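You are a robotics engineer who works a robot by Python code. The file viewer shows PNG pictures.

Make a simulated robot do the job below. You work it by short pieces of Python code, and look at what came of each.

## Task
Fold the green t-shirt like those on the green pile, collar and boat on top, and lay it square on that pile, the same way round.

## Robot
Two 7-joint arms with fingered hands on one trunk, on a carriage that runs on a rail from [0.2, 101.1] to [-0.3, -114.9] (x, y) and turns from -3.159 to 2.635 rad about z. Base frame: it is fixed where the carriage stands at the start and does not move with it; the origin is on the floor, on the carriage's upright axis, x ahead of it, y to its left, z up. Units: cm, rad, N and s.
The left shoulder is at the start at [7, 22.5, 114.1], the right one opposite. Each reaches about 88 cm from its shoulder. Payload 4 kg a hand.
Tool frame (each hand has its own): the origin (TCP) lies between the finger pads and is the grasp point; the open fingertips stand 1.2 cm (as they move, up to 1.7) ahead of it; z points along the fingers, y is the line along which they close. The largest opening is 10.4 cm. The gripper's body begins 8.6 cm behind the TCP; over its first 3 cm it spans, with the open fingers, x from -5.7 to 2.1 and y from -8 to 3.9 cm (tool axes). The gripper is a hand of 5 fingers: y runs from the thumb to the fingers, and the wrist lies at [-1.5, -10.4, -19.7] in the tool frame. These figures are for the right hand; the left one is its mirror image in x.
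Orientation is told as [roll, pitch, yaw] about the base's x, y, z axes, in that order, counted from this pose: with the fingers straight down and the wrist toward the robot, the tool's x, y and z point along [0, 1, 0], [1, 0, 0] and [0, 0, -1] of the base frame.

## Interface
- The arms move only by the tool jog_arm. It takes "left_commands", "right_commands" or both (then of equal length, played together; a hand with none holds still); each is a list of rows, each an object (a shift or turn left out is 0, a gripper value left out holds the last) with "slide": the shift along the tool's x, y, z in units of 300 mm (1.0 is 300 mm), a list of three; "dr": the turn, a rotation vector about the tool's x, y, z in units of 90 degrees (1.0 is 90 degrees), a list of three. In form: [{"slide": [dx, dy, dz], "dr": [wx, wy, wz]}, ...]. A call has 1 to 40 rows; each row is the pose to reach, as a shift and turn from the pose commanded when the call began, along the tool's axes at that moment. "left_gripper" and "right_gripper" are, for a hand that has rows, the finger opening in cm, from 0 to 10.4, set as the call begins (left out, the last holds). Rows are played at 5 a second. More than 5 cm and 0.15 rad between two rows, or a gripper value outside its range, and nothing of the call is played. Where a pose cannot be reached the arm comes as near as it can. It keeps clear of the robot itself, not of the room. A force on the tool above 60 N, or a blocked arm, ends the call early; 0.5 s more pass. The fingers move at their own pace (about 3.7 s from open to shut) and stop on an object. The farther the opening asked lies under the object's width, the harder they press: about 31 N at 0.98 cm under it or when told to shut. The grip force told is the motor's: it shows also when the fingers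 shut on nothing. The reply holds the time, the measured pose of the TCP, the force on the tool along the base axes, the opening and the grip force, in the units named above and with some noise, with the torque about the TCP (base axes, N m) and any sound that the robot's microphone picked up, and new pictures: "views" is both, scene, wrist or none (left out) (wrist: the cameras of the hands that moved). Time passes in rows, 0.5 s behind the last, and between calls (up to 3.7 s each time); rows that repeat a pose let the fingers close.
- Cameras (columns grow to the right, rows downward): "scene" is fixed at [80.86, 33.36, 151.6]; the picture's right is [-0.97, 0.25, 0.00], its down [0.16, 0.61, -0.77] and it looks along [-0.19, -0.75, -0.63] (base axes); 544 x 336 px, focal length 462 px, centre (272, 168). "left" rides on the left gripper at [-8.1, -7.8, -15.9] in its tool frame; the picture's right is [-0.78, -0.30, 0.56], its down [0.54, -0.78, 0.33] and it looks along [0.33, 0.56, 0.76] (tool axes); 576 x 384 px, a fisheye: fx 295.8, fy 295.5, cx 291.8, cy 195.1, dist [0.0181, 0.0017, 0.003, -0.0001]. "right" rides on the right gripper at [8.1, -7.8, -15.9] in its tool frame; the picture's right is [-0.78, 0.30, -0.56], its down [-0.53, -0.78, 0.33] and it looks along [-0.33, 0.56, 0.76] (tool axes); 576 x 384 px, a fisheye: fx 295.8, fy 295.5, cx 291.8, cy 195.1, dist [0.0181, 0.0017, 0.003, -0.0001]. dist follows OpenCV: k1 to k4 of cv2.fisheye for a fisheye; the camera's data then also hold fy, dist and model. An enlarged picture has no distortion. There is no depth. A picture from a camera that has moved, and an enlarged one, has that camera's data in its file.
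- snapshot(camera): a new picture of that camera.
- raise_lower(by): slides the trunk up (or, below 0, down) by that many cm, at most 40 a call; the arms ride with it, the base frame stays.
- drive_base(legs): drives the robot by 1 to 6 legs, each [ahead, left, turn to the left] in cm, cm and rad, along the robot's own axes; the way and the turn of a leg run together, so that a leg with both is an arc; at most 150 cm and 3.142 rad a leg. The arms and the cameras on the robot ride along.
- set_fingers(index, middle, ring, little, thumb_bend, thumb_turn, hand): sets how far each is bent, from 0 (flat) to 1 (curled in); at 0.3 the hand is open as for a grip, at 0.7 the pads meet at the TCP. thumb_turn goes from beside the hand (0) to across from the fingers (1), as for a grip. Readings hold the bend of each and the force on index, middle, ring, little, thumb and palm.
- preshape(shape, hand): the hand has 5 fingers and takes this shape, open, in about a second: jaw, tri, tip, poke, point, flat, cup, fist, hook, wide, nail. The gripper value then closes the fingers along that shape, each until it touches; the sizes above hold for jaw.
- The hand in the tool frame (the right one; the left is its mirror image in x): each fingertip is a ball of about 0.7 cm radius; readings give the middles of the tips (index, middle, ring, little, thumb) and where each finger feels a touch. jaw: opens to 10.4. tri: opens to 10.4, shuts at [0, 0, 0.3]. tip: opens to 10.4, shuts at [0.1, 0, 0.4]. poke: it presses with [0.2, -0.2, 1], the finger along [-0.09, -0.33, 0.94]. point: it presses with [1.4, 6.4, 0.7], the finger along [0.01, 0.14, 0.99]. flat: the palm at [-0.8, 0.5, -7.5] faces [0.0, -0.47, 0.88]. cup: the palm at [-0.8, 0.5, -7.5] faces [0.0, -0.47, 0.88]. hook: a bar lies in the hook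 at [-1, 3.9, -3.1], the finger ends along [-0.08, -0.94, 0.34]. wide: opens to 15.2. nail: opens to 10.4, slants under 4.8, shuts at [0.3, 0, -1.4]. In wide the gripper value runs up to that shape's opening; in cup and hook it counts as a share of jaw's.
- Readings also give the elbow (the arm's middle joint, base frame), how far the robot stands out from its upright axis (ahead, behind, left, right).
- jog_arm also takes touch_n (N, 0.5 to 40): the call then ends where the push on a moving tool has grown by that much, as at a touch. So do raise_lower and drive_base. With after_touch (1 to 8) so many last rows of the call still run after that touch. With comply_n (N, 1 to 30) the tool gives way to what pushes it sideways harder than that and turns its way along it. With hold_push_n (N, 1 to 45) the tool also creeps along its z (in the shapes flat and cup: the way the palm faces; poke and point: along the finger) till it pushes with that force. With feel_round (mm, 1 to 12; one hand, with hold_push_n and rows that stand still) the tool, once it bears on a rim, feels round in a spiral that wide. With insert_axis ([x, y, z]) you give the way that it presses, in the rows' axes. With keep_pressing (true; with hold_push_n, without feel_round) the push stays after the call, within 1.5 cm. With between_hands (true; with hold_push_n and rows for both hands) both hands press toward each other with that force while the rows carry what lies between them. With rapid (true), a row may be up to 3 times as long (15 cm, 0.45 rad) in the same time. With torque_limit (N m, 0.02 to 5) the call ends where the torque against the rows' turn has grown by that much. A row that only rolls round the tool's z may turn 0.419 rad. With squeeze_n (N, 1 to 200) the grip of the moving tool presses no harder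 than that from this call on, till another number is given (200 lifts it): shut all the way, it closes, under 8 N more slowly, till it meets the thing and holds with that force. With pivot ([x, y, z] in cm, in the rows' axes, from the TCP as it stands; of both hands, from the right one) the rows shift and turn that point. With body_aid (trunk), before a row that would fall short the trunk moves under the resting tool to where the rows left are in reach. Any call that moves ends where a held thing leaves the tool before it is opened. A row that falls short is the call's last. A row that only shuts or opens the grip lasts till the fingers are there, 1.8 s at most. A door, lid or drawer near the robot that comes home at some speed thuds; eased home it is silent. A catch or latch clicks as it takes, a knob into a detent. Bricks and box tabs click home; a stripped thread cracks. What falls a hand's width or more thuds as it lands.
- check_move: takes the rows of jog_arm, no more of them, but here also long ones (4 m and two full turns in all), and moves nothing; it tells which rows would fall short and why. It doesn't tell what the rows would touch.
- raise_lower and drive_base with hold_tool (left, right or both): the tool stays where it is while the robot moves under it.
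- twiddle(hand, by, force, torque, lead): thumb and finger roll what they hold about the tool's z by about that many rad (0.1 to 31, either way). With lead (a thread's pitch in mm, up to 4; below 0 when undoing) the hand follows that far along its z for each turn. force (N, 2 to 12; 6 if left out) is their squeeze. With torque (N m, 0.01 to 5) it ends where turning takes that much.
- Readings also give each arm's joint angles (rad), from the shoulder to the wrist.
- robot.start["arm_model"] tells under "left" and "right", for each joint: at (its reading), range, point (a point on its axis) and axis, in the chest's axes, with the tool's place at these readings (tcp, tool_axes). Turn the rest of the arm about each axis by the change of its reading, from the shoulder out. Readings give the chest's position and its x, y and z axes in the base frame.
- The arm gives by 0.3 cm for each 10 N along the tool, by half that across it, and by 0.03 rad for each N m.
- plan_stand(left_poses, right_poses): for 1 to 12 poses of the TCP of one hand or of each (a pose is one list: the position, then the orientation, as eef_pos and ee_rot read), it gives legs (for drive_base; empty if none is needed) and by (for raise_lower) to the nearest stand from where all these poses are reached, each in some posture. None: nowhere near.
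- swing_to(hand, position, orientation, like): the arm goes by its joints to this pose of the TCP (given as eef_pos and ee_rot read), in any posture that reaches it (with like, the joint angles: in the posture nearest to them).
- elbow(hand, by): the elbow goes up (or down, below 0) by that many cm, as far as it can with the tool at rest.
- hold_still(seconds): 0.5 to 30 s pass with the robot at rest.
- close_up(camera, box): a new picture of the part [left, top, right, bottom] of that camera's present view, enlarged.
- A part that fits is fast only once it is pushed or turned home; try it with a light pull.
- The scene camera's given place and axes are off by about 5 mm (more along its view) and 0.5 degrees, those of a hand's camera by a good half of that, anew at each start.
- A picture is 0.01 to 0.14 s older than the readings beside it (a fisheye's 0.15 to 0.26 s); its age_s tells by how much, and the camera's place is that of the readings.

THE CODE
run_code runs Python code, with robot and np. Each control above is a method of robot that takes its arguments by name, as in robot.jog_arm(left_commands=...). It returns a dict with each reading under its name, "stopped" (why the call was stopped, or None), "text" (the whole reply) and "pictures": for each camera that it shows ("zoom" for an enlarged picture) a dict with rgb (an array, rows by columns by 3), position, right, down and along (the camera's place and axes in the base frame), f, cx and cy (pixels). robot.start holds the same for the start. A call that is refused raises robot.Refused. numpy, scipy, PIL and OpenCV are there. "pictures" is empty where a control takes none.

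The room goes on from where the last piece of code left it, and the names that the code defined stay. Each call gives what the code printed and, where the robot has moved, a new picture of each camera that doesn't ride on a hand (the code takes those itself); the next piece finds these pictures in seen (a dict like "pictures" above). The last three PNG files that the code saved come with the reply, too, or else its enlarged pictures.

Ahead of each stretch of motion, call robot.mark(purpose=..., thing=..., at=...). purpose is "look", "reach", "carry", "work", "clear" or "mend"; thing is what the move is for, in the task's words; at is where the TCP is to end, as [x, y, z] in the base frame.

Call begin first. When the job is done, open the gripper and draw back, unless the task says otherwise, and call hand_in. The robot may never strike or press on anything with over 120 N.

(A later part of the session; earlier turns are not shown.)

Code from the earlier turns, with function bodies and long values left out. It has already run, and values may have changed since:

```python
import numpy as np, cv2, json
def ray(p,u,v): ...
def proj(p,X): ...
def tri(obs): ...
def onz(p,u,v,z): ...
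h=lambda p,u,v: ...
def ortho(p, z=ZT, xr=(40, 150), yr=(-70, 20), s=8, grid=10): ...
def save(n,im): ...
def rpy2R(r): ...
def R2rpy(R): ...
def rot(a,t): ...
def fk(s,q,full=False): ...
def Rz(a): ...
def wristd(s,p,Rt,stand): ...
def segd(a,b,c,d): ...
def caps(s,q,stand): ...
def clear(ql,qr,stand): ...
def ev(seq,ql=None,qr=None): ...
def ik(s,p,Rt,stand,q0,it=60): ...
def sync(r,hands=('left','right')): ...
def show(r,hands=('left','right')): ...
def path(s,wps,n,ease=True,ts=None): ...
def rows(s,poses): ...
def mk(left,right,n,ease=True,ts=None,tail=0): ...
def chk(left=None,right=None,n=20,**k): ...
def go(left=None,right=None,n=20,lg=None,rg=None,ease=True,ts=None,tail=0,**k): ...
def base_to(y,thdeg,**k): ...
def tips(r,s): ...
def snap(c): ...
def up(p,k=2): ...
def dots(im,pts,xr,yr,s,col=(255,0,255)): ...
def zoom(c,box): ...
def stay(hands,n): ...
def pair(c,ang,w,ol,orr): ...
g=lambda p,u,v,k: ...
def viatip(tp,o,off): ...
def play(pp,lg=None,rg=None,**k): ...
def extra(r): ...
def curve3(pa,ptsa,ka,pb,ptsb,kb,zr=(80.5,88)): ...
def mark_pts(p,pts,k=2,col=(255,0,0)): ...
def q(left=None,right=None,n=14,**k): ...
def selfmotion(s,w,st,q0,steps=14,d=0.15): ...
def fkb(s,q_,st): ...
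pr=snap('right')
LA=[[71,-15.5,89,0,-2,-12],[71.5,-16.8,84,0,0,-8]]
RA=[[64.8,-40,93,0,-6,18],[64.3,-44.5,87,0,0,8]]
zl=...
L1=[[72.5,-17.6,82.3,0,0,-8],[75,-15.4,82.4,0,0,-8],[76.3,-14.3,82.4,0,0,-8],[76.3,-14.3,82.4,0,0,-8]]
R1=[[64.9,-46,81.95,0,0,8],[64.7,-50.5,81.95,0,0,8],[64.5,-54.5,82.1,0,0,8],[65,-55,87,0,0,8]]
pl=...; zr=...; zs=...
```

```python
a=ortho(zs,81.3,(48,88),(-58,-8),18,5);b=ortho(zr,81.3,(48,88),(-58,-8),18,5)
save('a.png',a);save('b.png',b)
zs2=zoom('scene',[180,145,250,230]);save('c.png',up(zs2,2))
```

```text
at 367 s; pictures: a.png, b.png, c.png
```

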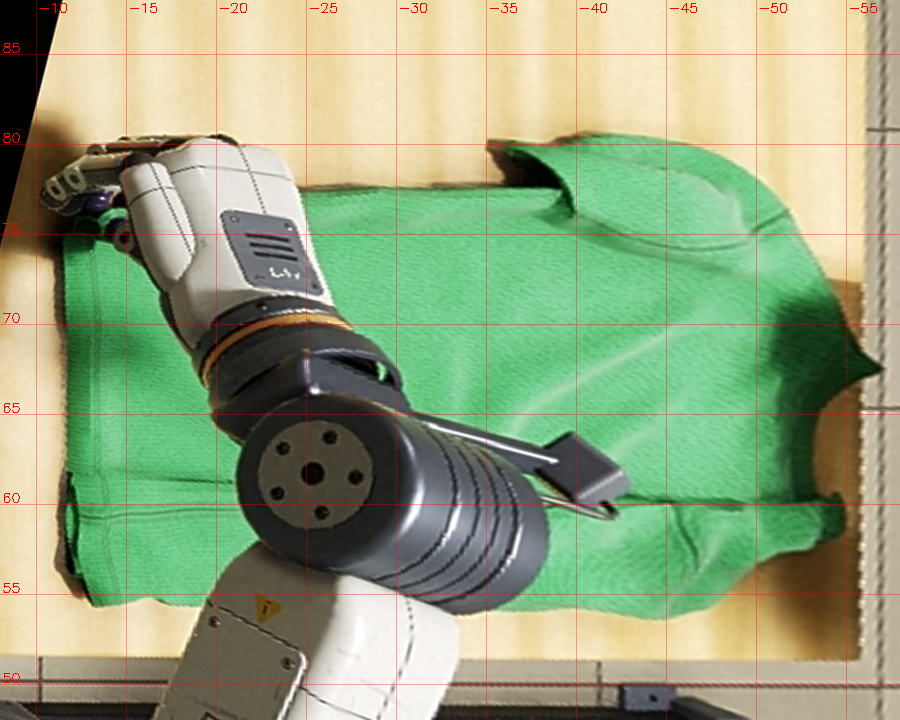

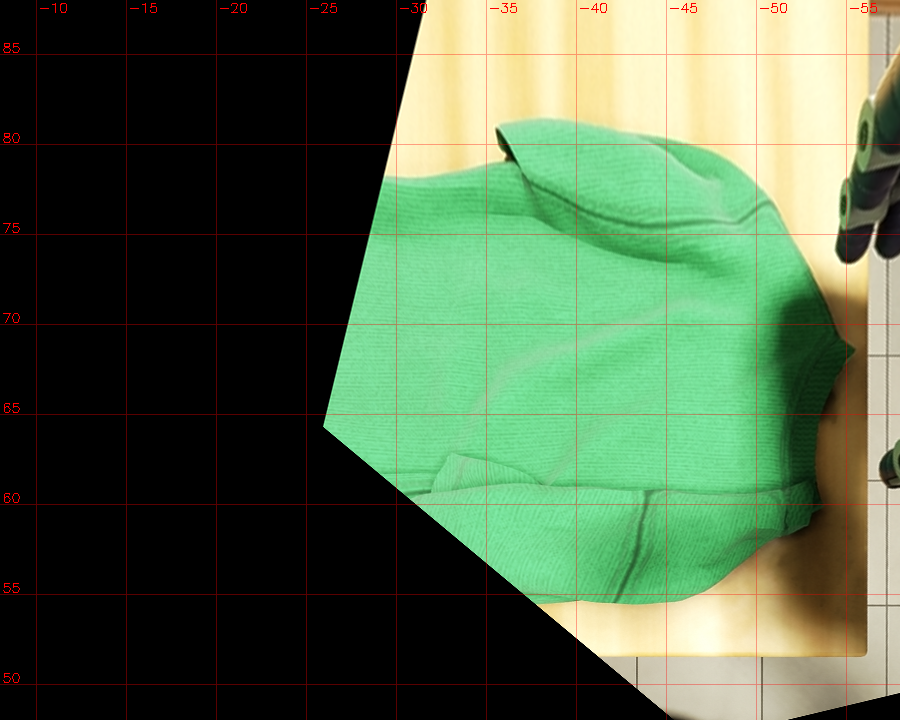

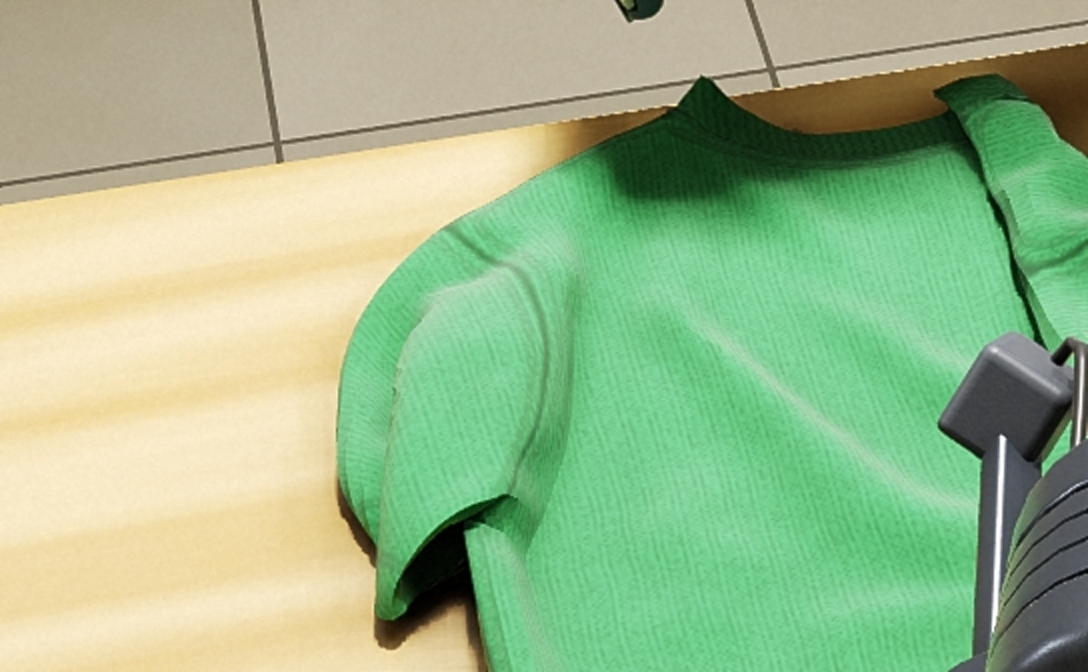

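```python
RA=[[72,-51,89,0,-2,-5],[78.3,-46.6,86,0,0,-16],[78.3,-46.6,81.8,0,0,-16]]
LF=[[76,-14.2,85,0,-4,-8],[73.7,-14.2,87.7,0,-12,-8],[70,-14.2,88.4,0,-22,-8],[66,-14.2,87.2,0,-32,-8],[62.8,-14.2,84.3,0,-42,-8]]
RF=[[78.2,-46.5,85.3,0,-4,-15],[76,-46.4,88,0,-12,-12],[72.5,-46.3,88.8,0,-22,-8],[69,-46.2,87.8,0,-32,-4],[66.2,-46.1,85.3,0,-42,0]]
Lnow=[76.26,-14.19,82,0,0,-8]
if q([Lnow]*3+LF,RA+RF,n=32,ts=[.15,.3,.4,.5,.62,.75,.88,1]):
    robot.mark(purpose='reach',thing='green t-shirt, far sleeve',at=RA[-1][:3])
    r=go(right=RA,n=14,rg=4.6)
    r=play(stay(['right'],4),hold_push_n=6)
    r=play(stay(['right'],10),rg=0,hold_push_n=6)
    robot.mark(purpose='work',thing='green t-shirt, fold the far side in',at=RF[-1][:3])
    r=go(left=LF[:3],right=RF[:3],n=12)
    zs=zoom('scene',[170,130,380,336]);pl=snap('left');pr=snap('right')
    save('a.png',up(zs,2));save('b.png',up(pl,2));save('c.png',up(pr,2))
```

```text
['every row is in reach']
t 370.1 stopped None base [-0.16, -35.73, 0.003] chest [-0.11, -35.93, 114.11]
  right [78.28, -46.49, 81.79] [  0.   -0.1 -16.1] F [-0.1, 0.4, 0.1] w 4.58 g 0.1 ff [0.0, 0.0, 0.0, 0.1, 0.1, 0.1] el [39.7, -60.1, 105.3]
  >> right joints allow a turn about the tool's z of: [0.349, -0.873]
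t 371.4 stopped None base [-0.16, -35.73, 0.003] chest [-0.2, -35.93, 114.12]
  right [78.29, -46.48, 81.25] [  0.1   0.  -16.1] F [0.1, 0.7, 5.7] w 4.65 g 0.1 ff [0.1, 0.0, 0.0, 0.0, 0.1, 0.1] el [39.7, -59.7, 105.1]
  >> left_mean force: [-0.7, -0.45, 0.42]
  >> right_mean force: [0.03, 0.54, 2.12]
  >> right joints allow a turn about the tool's z of: [0.349, -0.873]
t 375.7 stopped None base [-0.16, -35.73, 0.003] chest [-0.22, -35.92, 114.11]
  right [78.29, -46.46, 81.17] [  0.1  -0.1 -16.1] F [-1.2, 0.7, 5.8] w 0.0 g 31.3 ff [0.0, 0.0, 0.1, 0.0, 0.0, 0.1] el [39.7, -59.7, 105.0]
  >> left_mean force: [-0.57, -0.5, 0.41]
  >> right_mean force: [-1.14, 0.73, 5.65]
  >> right joints allow a turn about the tool's z of: [0.349, -0.873]
t 378.5 stopped None base [-0.16, -35.73, 0.003] chest [-0.09, -35.92, 114.15]
  left [70.0, -14.19, 88.35] [ -0.1 -22.   -7.8] F [-1.5, 0.3, -0.1] w 0.0 g 30.8 ff [0.1, 0.0, 0.0, 0.1, 0.0, 0.1] el [27.7, 8.4, 98.3]
  right [72.53, -46.29, 88.3] [ -0.2 -22.   -7.6] F [0.1, 0.4, -0.6] w 0.0 g 31.1 ff [0.1, 0.1, 0.0, 0.0, 0.0, 0.1] el [36.8, -71.5, 104.5]
  >> left joints allow a turn about the tool's z of: [3.142, -3.142]
  >> right joints allow a turn about the tool's z of: [1.745, -1.047]
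at 379 s; pictures: scene, a.png, b.png, c.png
```

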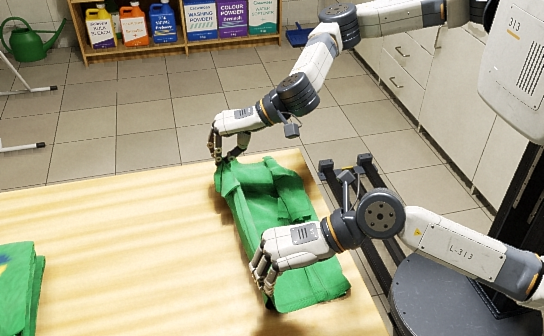

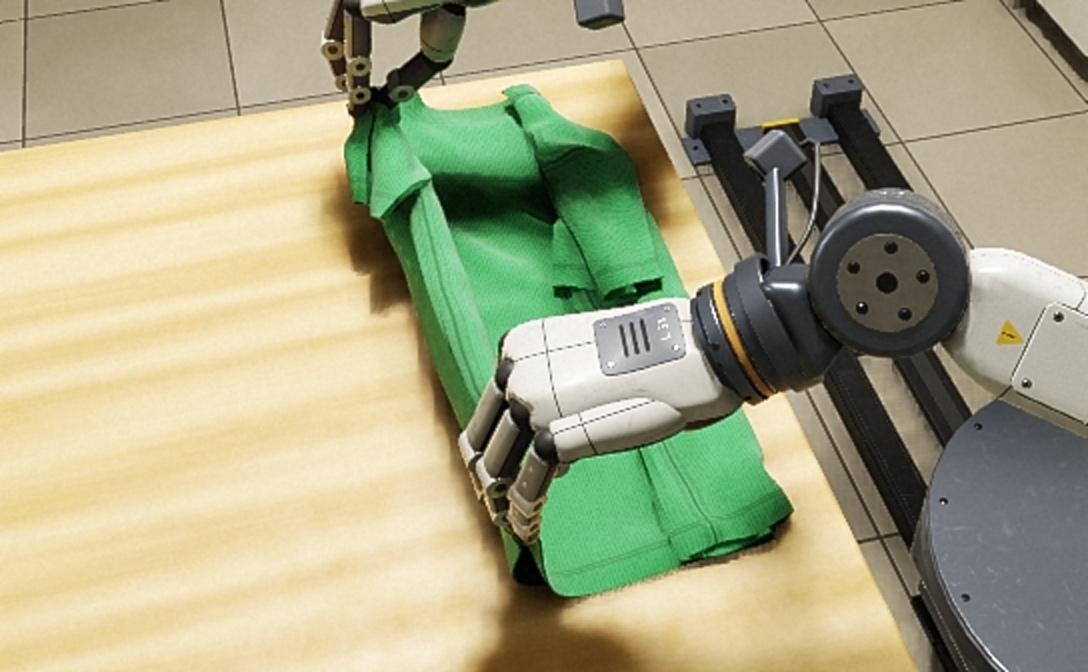

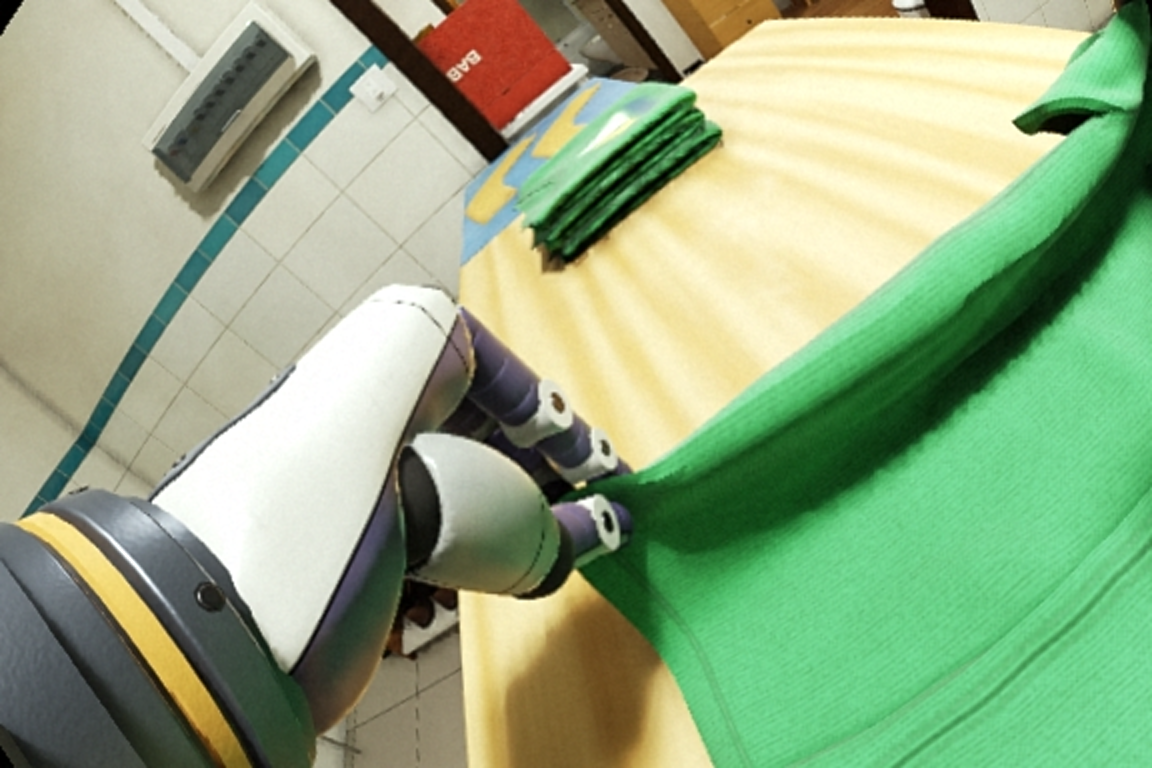

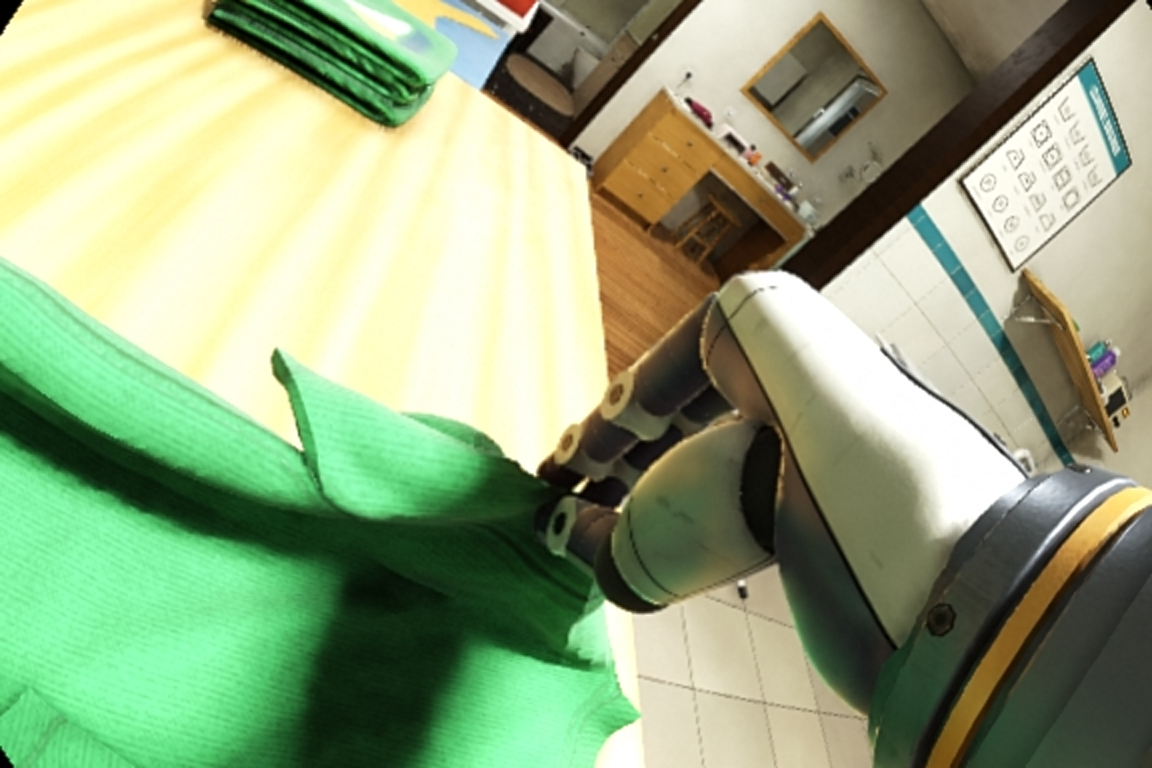

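```python
LF2=[[66,-14.0,87.2,0,-34,-4],[62.8,-13.8,84.6,0,-46,0]]
RF2=[[68.7,-46.3,87.8,0,-34,4],[65.4,-46.3,85.5,0,-48,14]]
if q(LF2,RF2,n=10):
    r=go(left=LF2,right=RF2,n=10)
    zs=zoom('scene',[170,130,380,336]);pl=snap('left');pr=snap('right')
    save('a.png',up(zs,2));save('b.png',up(pl,2));save('c.png',up(pr,2))
```

```text
['every row is in reach']
t 381.2 stopped None base [-0.16, -35.73, 0.003] chest [-0.11, -35.93, 114.14]
  left [62.73, -13.89, 84.57] [ -0.2 -46.    0. ] F [-2.2, 1.1, -0.3] w 0.0 g 30.8 ff [0.0, 0.0, 0.0, 0.0, 0.0, 0.0] el [16.4, 7.8, 89.3]
  right [65.4, -46.34, 85.58] [ -0.2 -47.9  13.8] F [0.4, 0.7, -0.5] w 0.0 g 32.0 ff [0.1, 0.1, 0.0, 0.1, 0.0, 0.0] el [28.8, -79.6, 98.9]
  >> left joints allow a turn about the tool's z of: [5.411, -1.745]
  >> right joints allow a turn about the tool's z of: [2.967, -5.411]
at 382 s; pictures: scene, a.png, b.png, c.png
```

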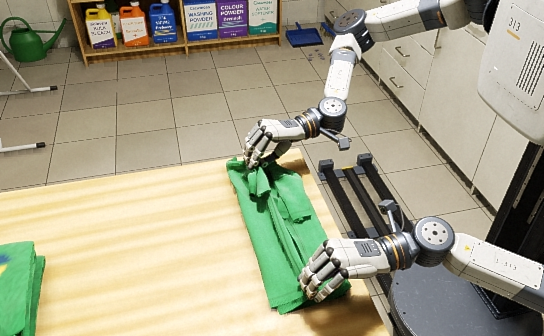

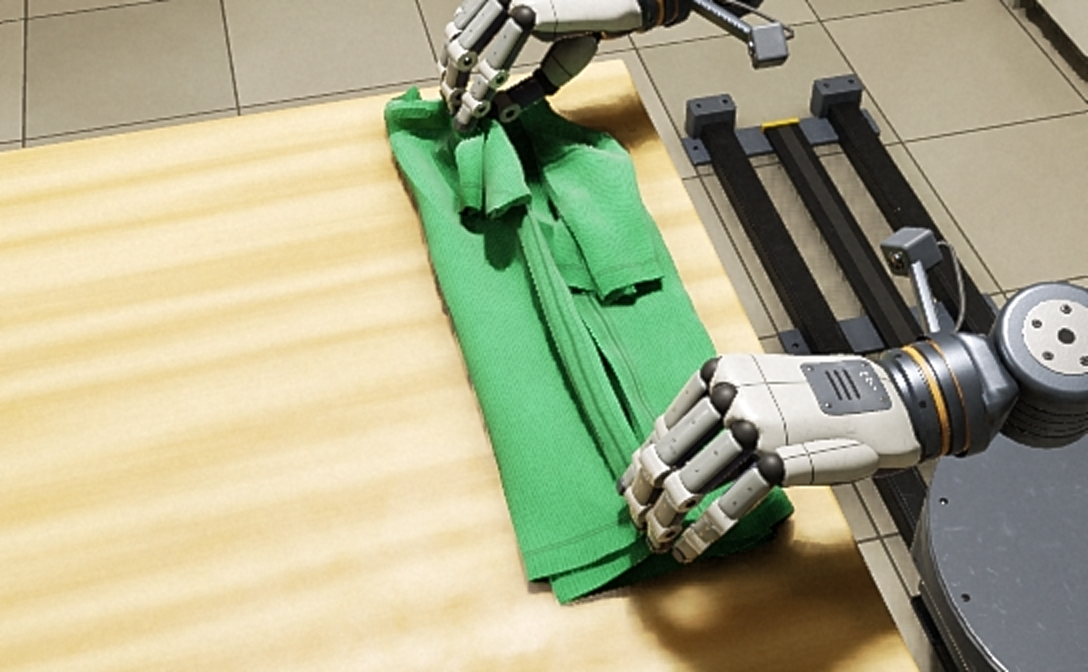

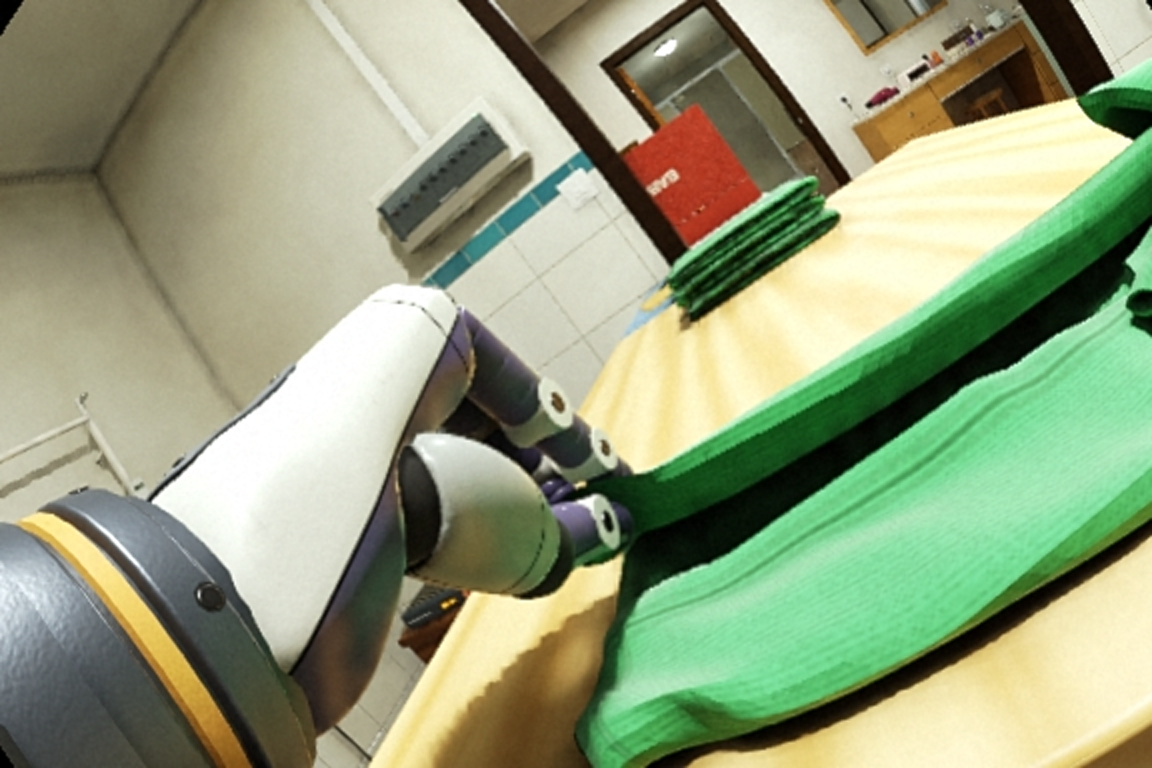

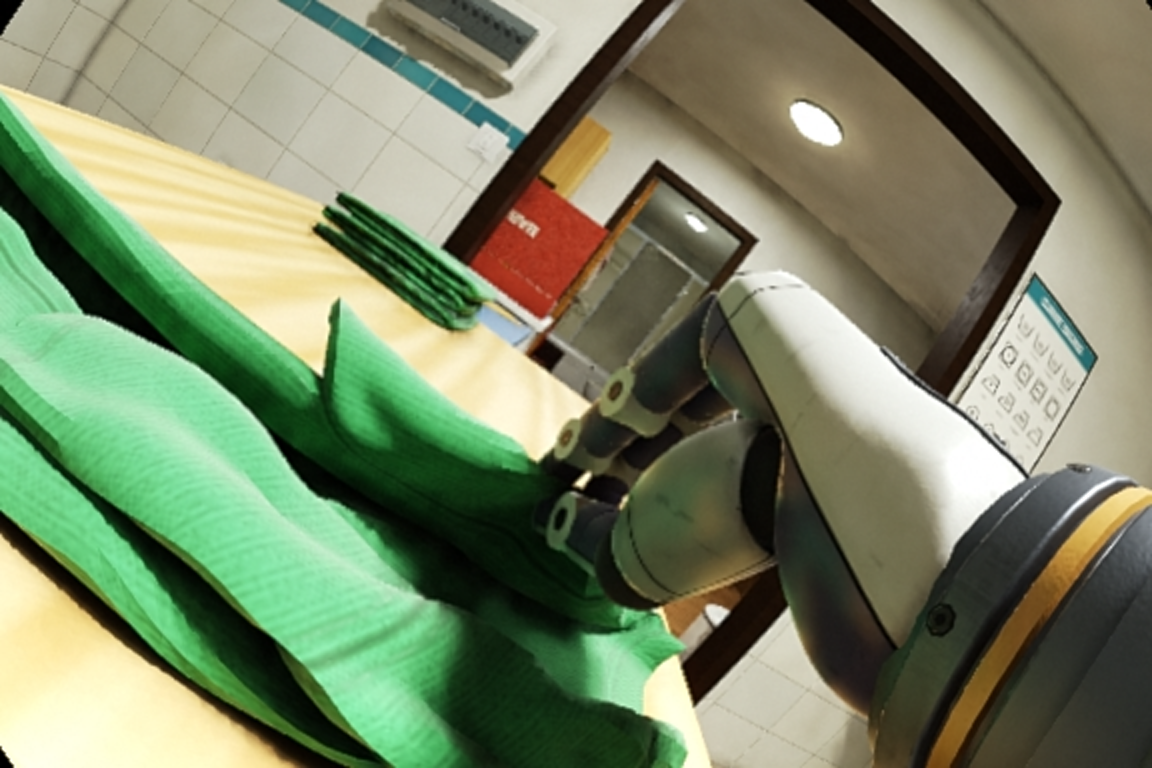

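```python
save('a.png',ortho(zs,81.3,(48,80),(-58,-8),20,5))
for uv in [(530,578),(490,440),(445,300),(415,210),(386,125)]: print(uv,onz(*g(zs,*uv,2),81.2),onz(*g(zs,*uv,2),82.2))
```

```text
(530, 578) [ 69.5  -12.49  81.2 ] [ 69.66 -11.84  82.2 ]
(490, 440) [ 69.51 -22.13  81.2 ] [ 69.67 -21.34  82.2 ]
(445, 300) [ 69.79 -33.9   81.2 ] [ 69.94 -32.94  82.2 ]
(415, 210) [ 70.07 -42.8   81.2 ] [ 70.22 -41.72  82.2 ]
(386, 125) [ 70.42 -52.41  81.2 ] [ 70.57 -51.19  82.2 ]
at 382 s; pictures: a.png
```

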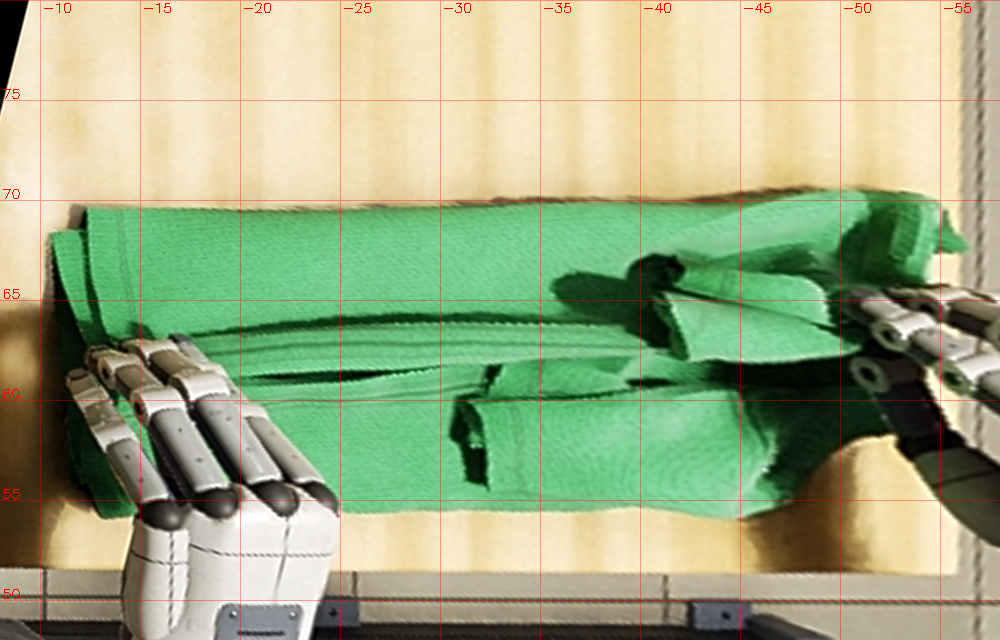

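```python
r=go(left=[[65.8,-13.9,86,0,-44,0],[64.6,-13.9,84.4,0,-48,0]],right=[[69,-46.3,86.3,0,-45,12],[67.6,-46.3,85,0,-50,14]],n=7)
zs=zoom('scene',[170,130,380,336]);save('a.png',ortho(zs,81.3,(48,80),(-58,-8),20,5));save('b.png',up(zs,2))
```

```text
t 384.0 stopped None base [-0.16, -35.73, 0.003] chest [-0.1, -35.95, 114.13]
  left [64.56, -13.95, 84.39] [ -0.2 -48.    0.5] F [-2.4, 1.2, -0.4] w 0.0 g 30.6 ff [0.1, 0.1, 0.1, 0.0, 0.0, 0.0] el [17.2, 6.6, 88.6]
  right [67.55, -46.31, 85.04] [  0.2 -49.7  13.6] F [0.3, 0.0, -0.9] w 0.0 g 31.1 ff [0.0, 0.1, 0.1, 0.0, 0.0, 0.0] el [29.3, -78.5, 98.2]
  >> left joints allow a turn about the tool's z of: [5.411, -1.745]
  >> right joints allow a turn about the tool's z of: [3.142, -5.411]
at 384 s; pictures: scene, a.png, b.png
```

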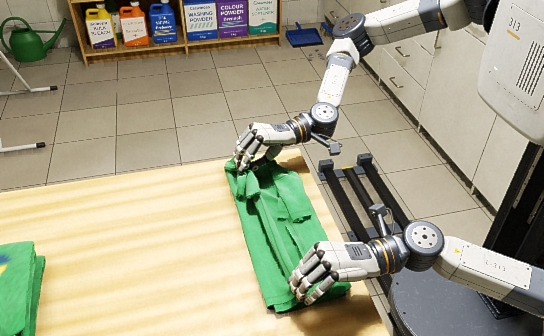

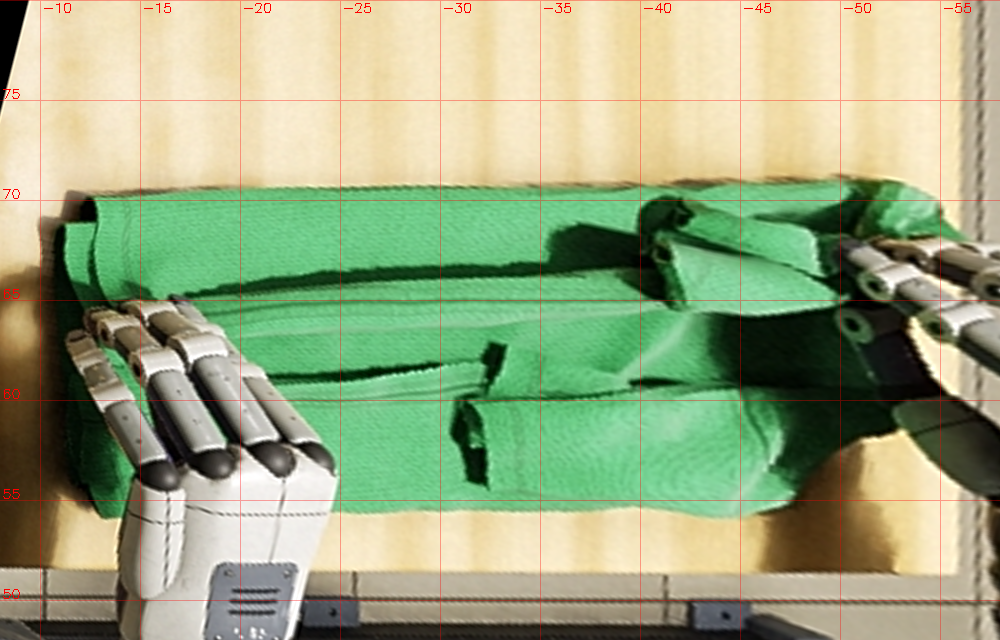

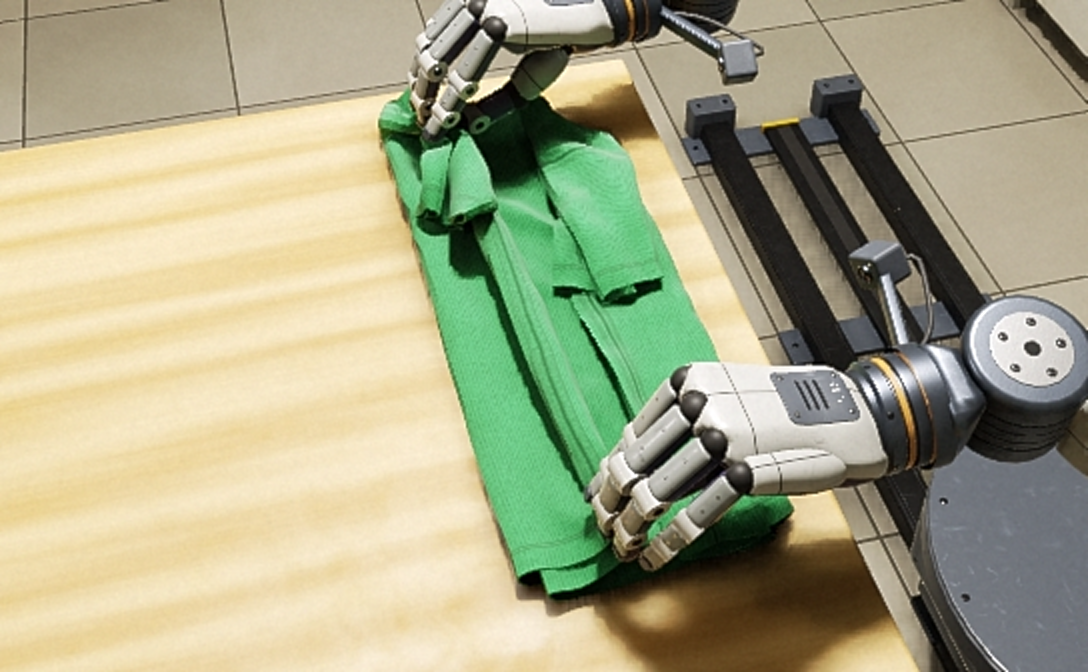

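```python
robot.mark(purpose='clear',thing='green t-shirt',at=[66,-25,97])
r=go(left=[[64.5,-13.9,85.2,0,-48,0]],right=[[67.4,-46.3,85.8,0,-50,14]],n=4,lg=3,rg=3,ease=False)
L2=[[62.5,-14,89,0,-42,-3],[65,-19,97,0,-20,-30]];R2=[[65,-47,90,0,-44,16],[60,-50,98,0,-18,35]]
if q(L2,R2,n=12):
    r=go(left=L2,right=R2,n=12,lg=4.4,rg=4.4)
zs=zoom('scene',[170,130,380,336]);pl=snap('left');pr=snap('right')
save('a.png',up(zs,2));save('b.png',up(pl,2));save('c.png',up(pr,2))
```

```text
t 385.2 stopped None base [-0.16, -35.73, 0.003] chest [-0.12, -35.94, 114.13]
  left [64.51, -13.96, 85.18] [ -0.2 -48.    0.5] F [-2.5, 1.4, -0.6] w 3.22 g 0.1 ff [0.0, 0.0, 0.0, 0.0, 0.0, 0.1] el [17.4, 6.8, 88.8]
  right [67.4, -46.34, 85.85] [  0.2 -49.7  13.7] F [-0.4, 0.1, -0.9] w 3.04 g 0.1 ff [0.0, 0.0, 0.0, 0.1, 0.1, 0.1] el [29.3, -78.8, 98.6]
  >> left joints allow a turn about the tool's z of: [5.411, -1.745]
  >> right joints allow a turn about the tool's z of: [3.142, -5.411]
    ['every row is in reach']
t 388.1 stopped None base [-0.16, -35.73, 0.003] chest [-0.1, -35.95, 114.14]
  left [64.99, -19.07, 97.01] [  0.1 -20.1 -29.8] F [-1.5, 0.5, 0.1] w 4.41 g 0.1 ff [0.0, 0.1, 0.0, 0.1, 0.1, 0.1] el [28.2, 11.3, 104.4]
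  right [59.99, -50.04, 98.12] [  0.  -17.9  34.8] F [0.1, 0.6, -0.6] w 4.38 g 0.1 ff [0.0, 0.0, 0.0, 0.0, 0.1, 0.0] el [27.7, -84.9, 119.1]
  >> left joints allow a turn about the tool's z of: [2.967, -2.793]
  >> right joints allow a turn about the tool's z of: [2.618, 0.0]
at 388 s; pictures: scene, a.png, b.png, c.png
```

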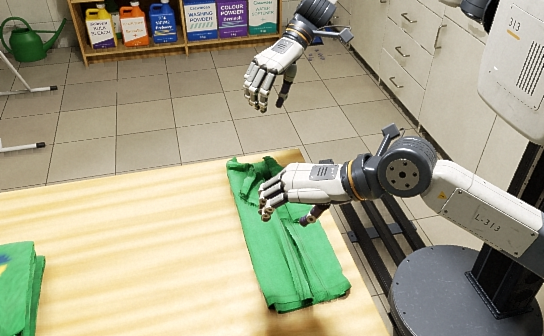

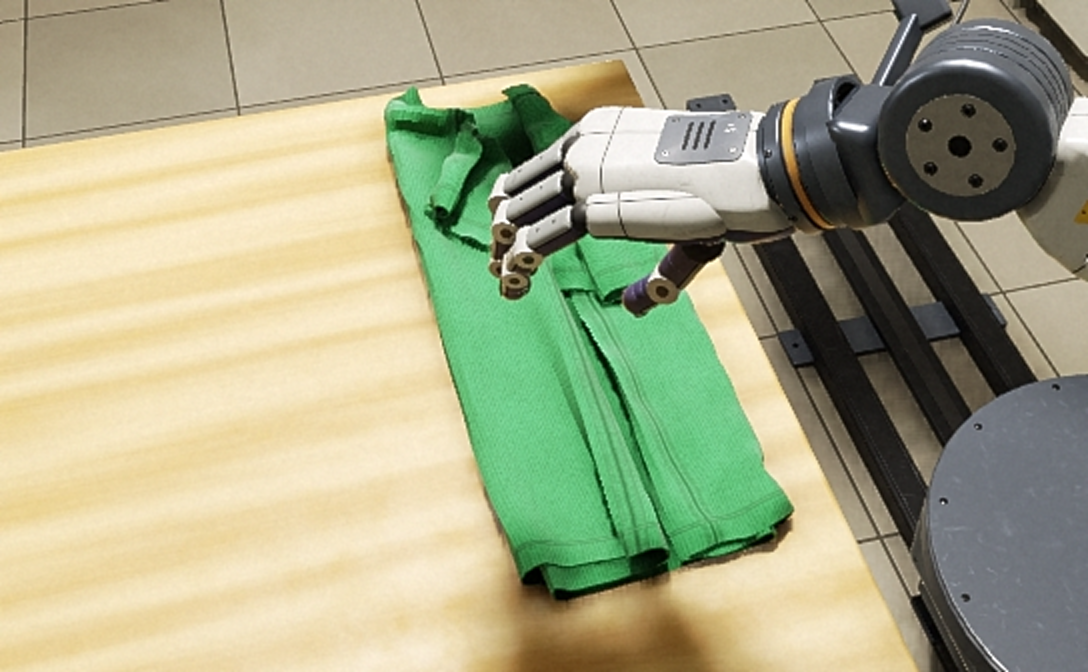

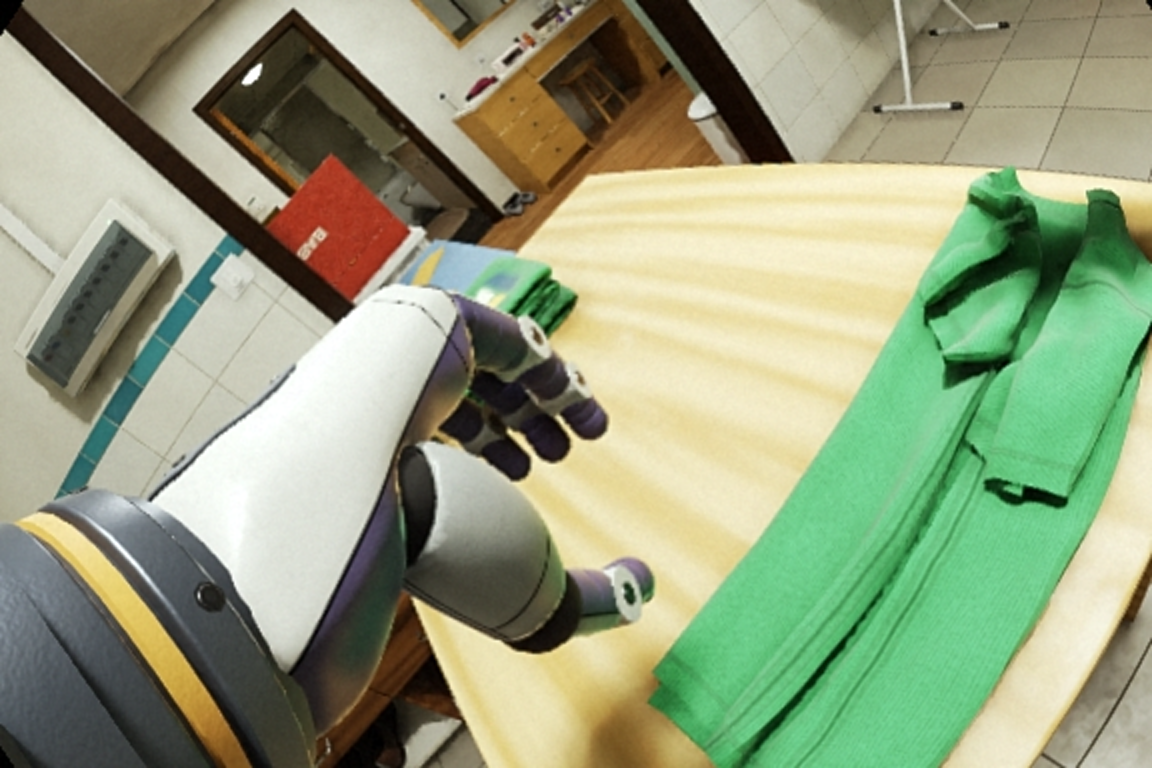

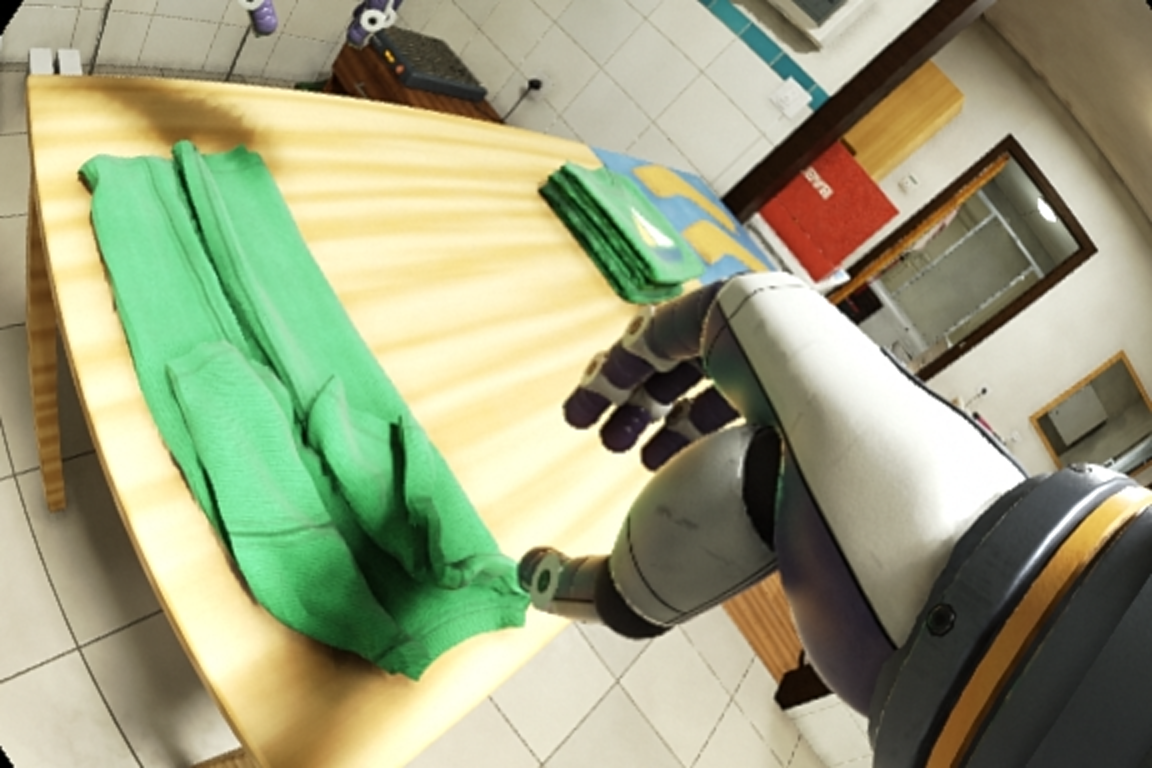

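```python
zl=zoom('left',[440,70,576,230]);zr=zoom('right',[80,170,280,360])
save('a.png',up(zl,2));save('b.png',up(zr,2))
save('c.png',np.vstack([ortho(pr,82,(50,76),(-58,-8),18,5),ortho(zs,82,(50,76),(-58,-8),18,5)]))
```

```text
at 388 s; pictures: a.png, b.png, c.png
```

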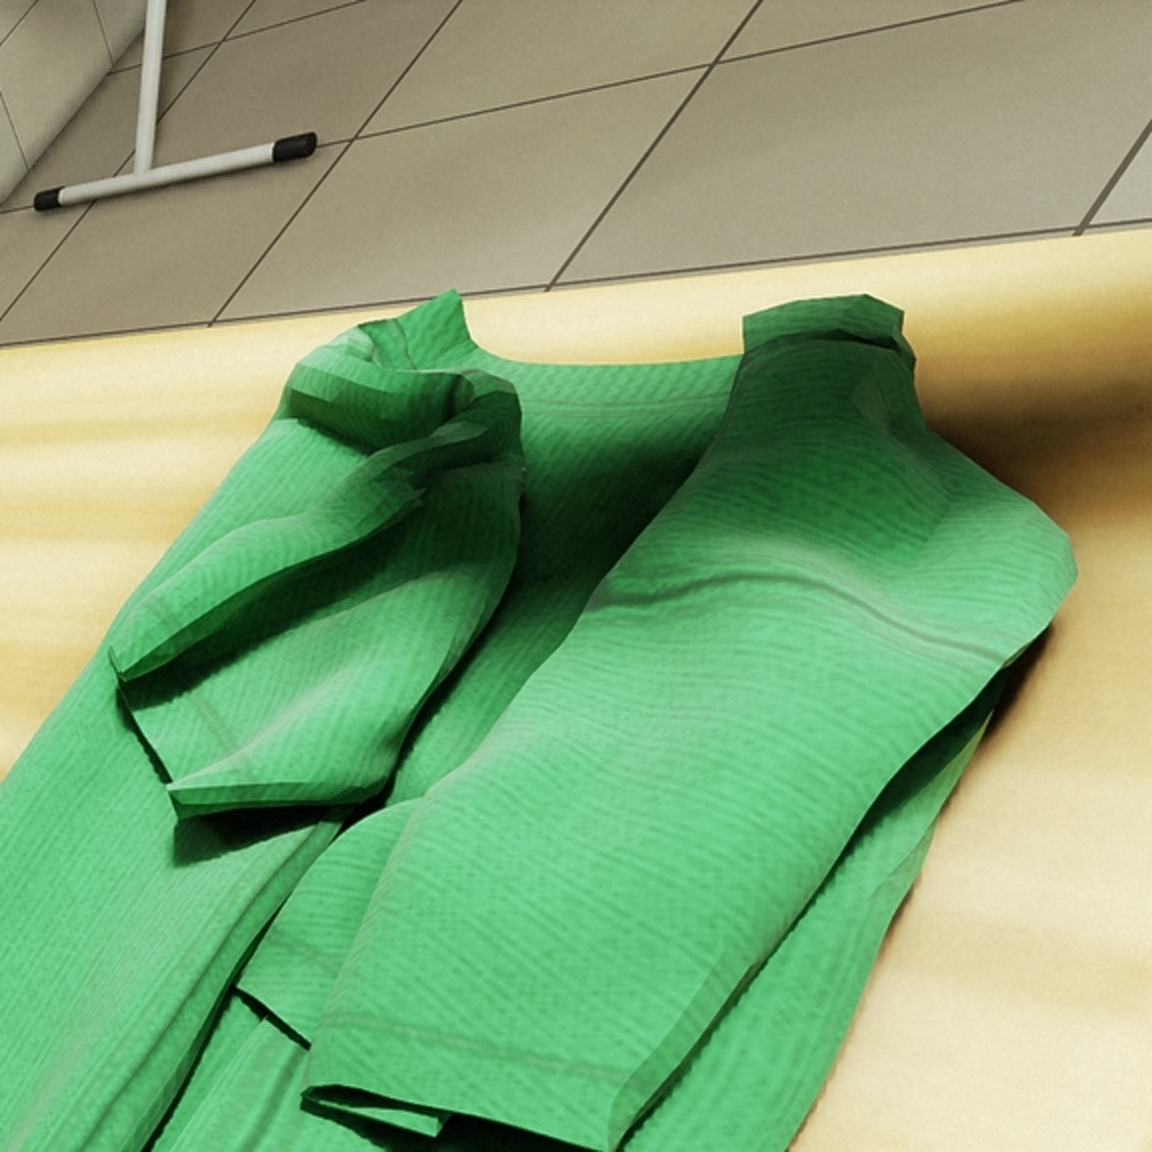

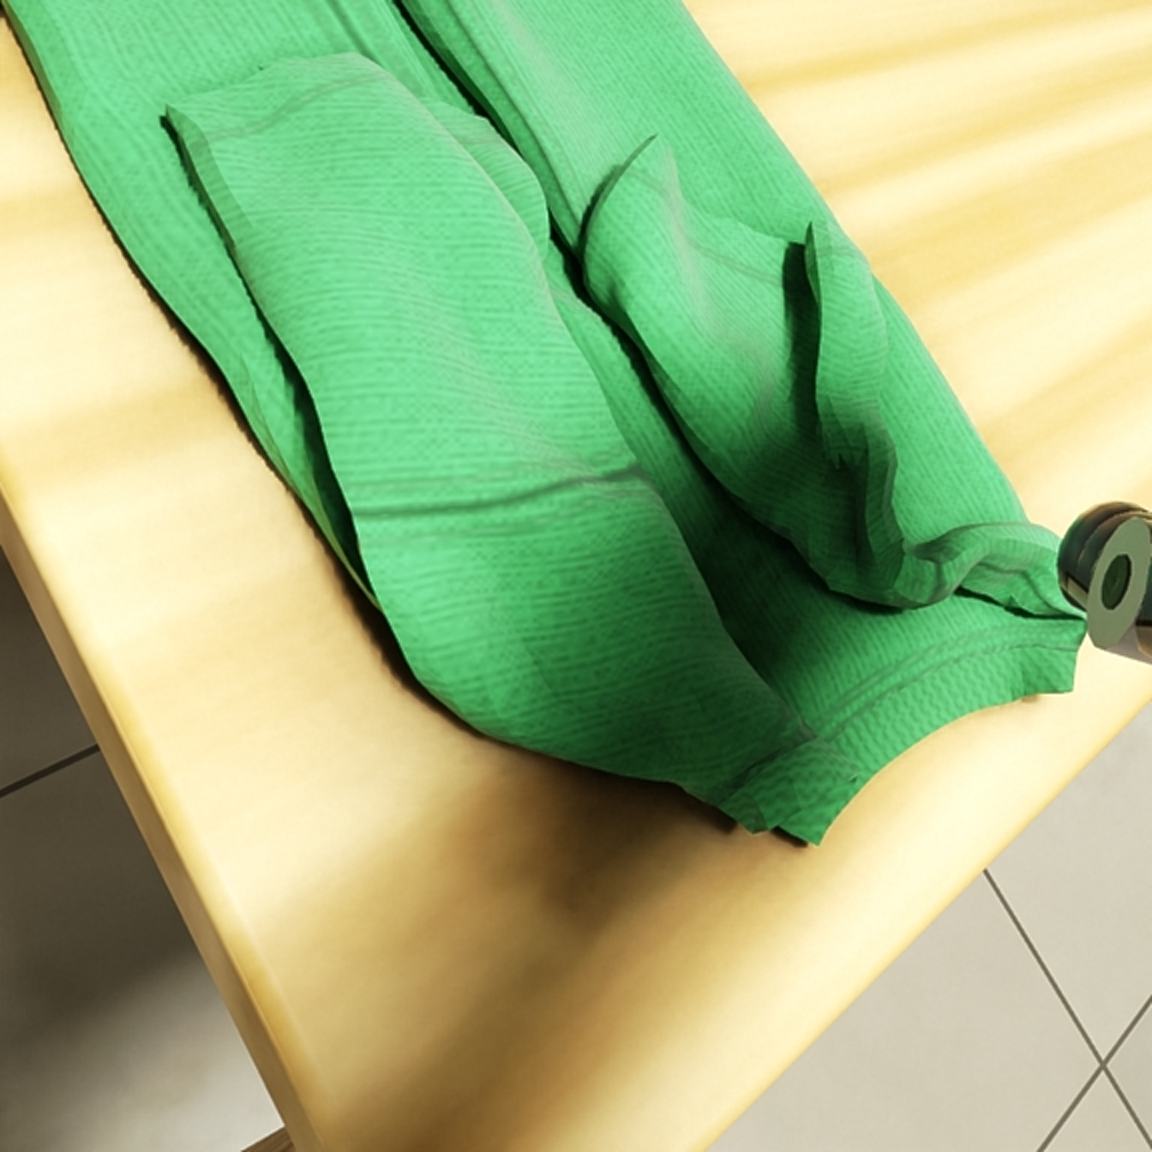

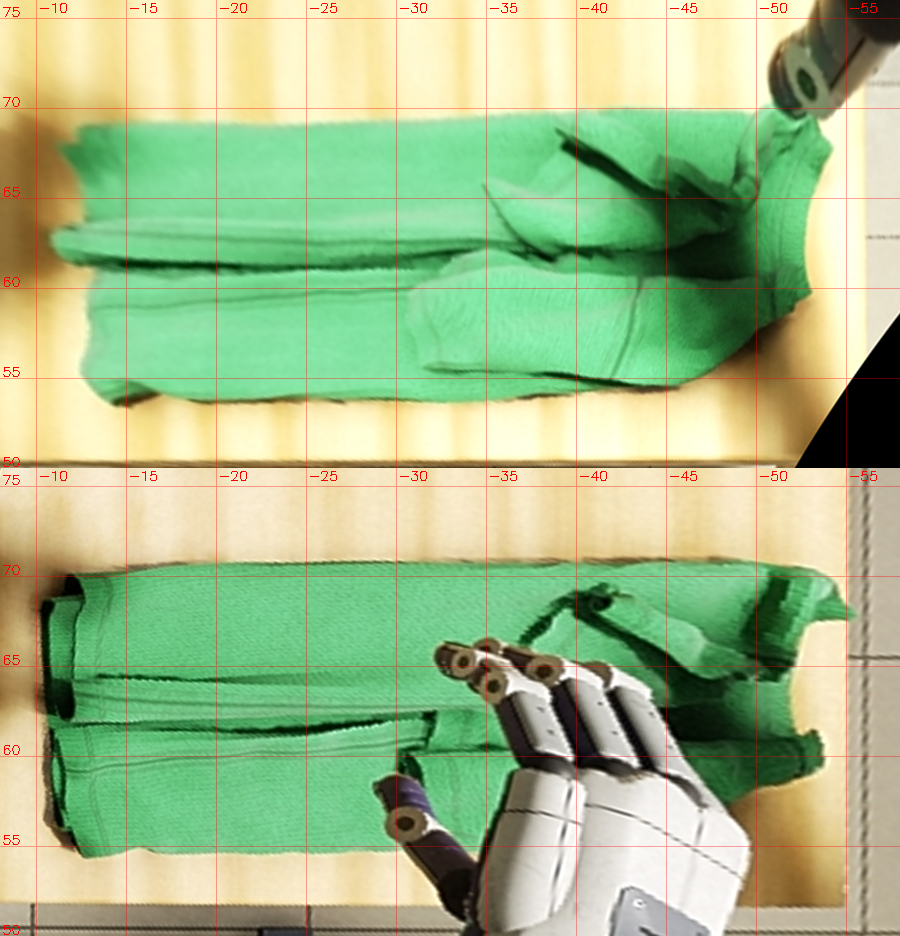

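```python
print('far tip',tri([g(zl,454,290,2),g(zr,1073,691,2)]),'near tip',tri([g(zl,743,316,2),g(zr,857,780,2)]),'sleeve',tri([g(zl,110,655,2),g(zr,812,225,2)]))
robot.mark(purpose='reach',thing='green t-shirt, both shoulders',at=[68.8,-51,81.5])
r=base_to(-35.73,-14)
LA=[[69,-46,92,0,-6,-58],[68.9,-51,86.8,0,0,-66]];RA=[[57,-54,92,-4,-6,46],[58.2,-49.3,86.3,-5,0,56]]
LH=[[68.9,-51,81.5,0,0,-66],[69,-49,88,0,-6,-66],[69,-42.5,95,0,-15,-68],[69,-34,98.1,0,-23,-70],[69,-25.5,97.4,0,-32,-72],[69,-20,94.5,0,-42,-75],[69,-15.5,90,0,-52,-78]]
RH=[[58.2,-49.3,81.5,-5,0,56],[58,-47.4,87.5,-8,-5,58],[57.8,-41.5,93.6,-11,-12,60],[57.8,-33.7,96.4,-13,-16,60],[57.8,-26,95.8,-15,-20,60],[57.8,-21,93.2,-18,-22,62],[57.8,-17,89.2,-24,-23,63]]
q(LA+LH,RA+RH,n=40,ts=[.1,.2,.3,.4,.52,.64,.76,.88,1])
```

```text
far tip (array([ 67.78, -54.42,  82.35]), [0.17, 0.17]) near tip (array([ 61.58, -52.64,  82.08]), [0.28, 0.28]) sleeve (array([ 68.06, -39.58,  83.79]), [0.46, 0.46])
t 389.5 stopped None base [-0.04, -36.18, -0.247] chest [-0.08, -35.86, 114.14]
  left [67.17, -35.55, 96.96] [  0.  -20.2 -44.1] F [-1.0, 0.7, 0.0] w 4.41 g 0.1 ff [0.1, 0.0, 0.0, 0.0, 0.1, 0.1] el [38.9, 2.9, 104.4]
  right [54.66, -64.34, 98.1] [  0.  -17.9  20.5] F [0.2, 0.4, -0.5] w 4.38 g 0.1 ff [0.1, 0.0, 0.0, 0.1, 0.0, 0.0] el [14.8, -90.3, 119.1]
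    ['every row is in reach']
at 390 s; pictures: scene
```

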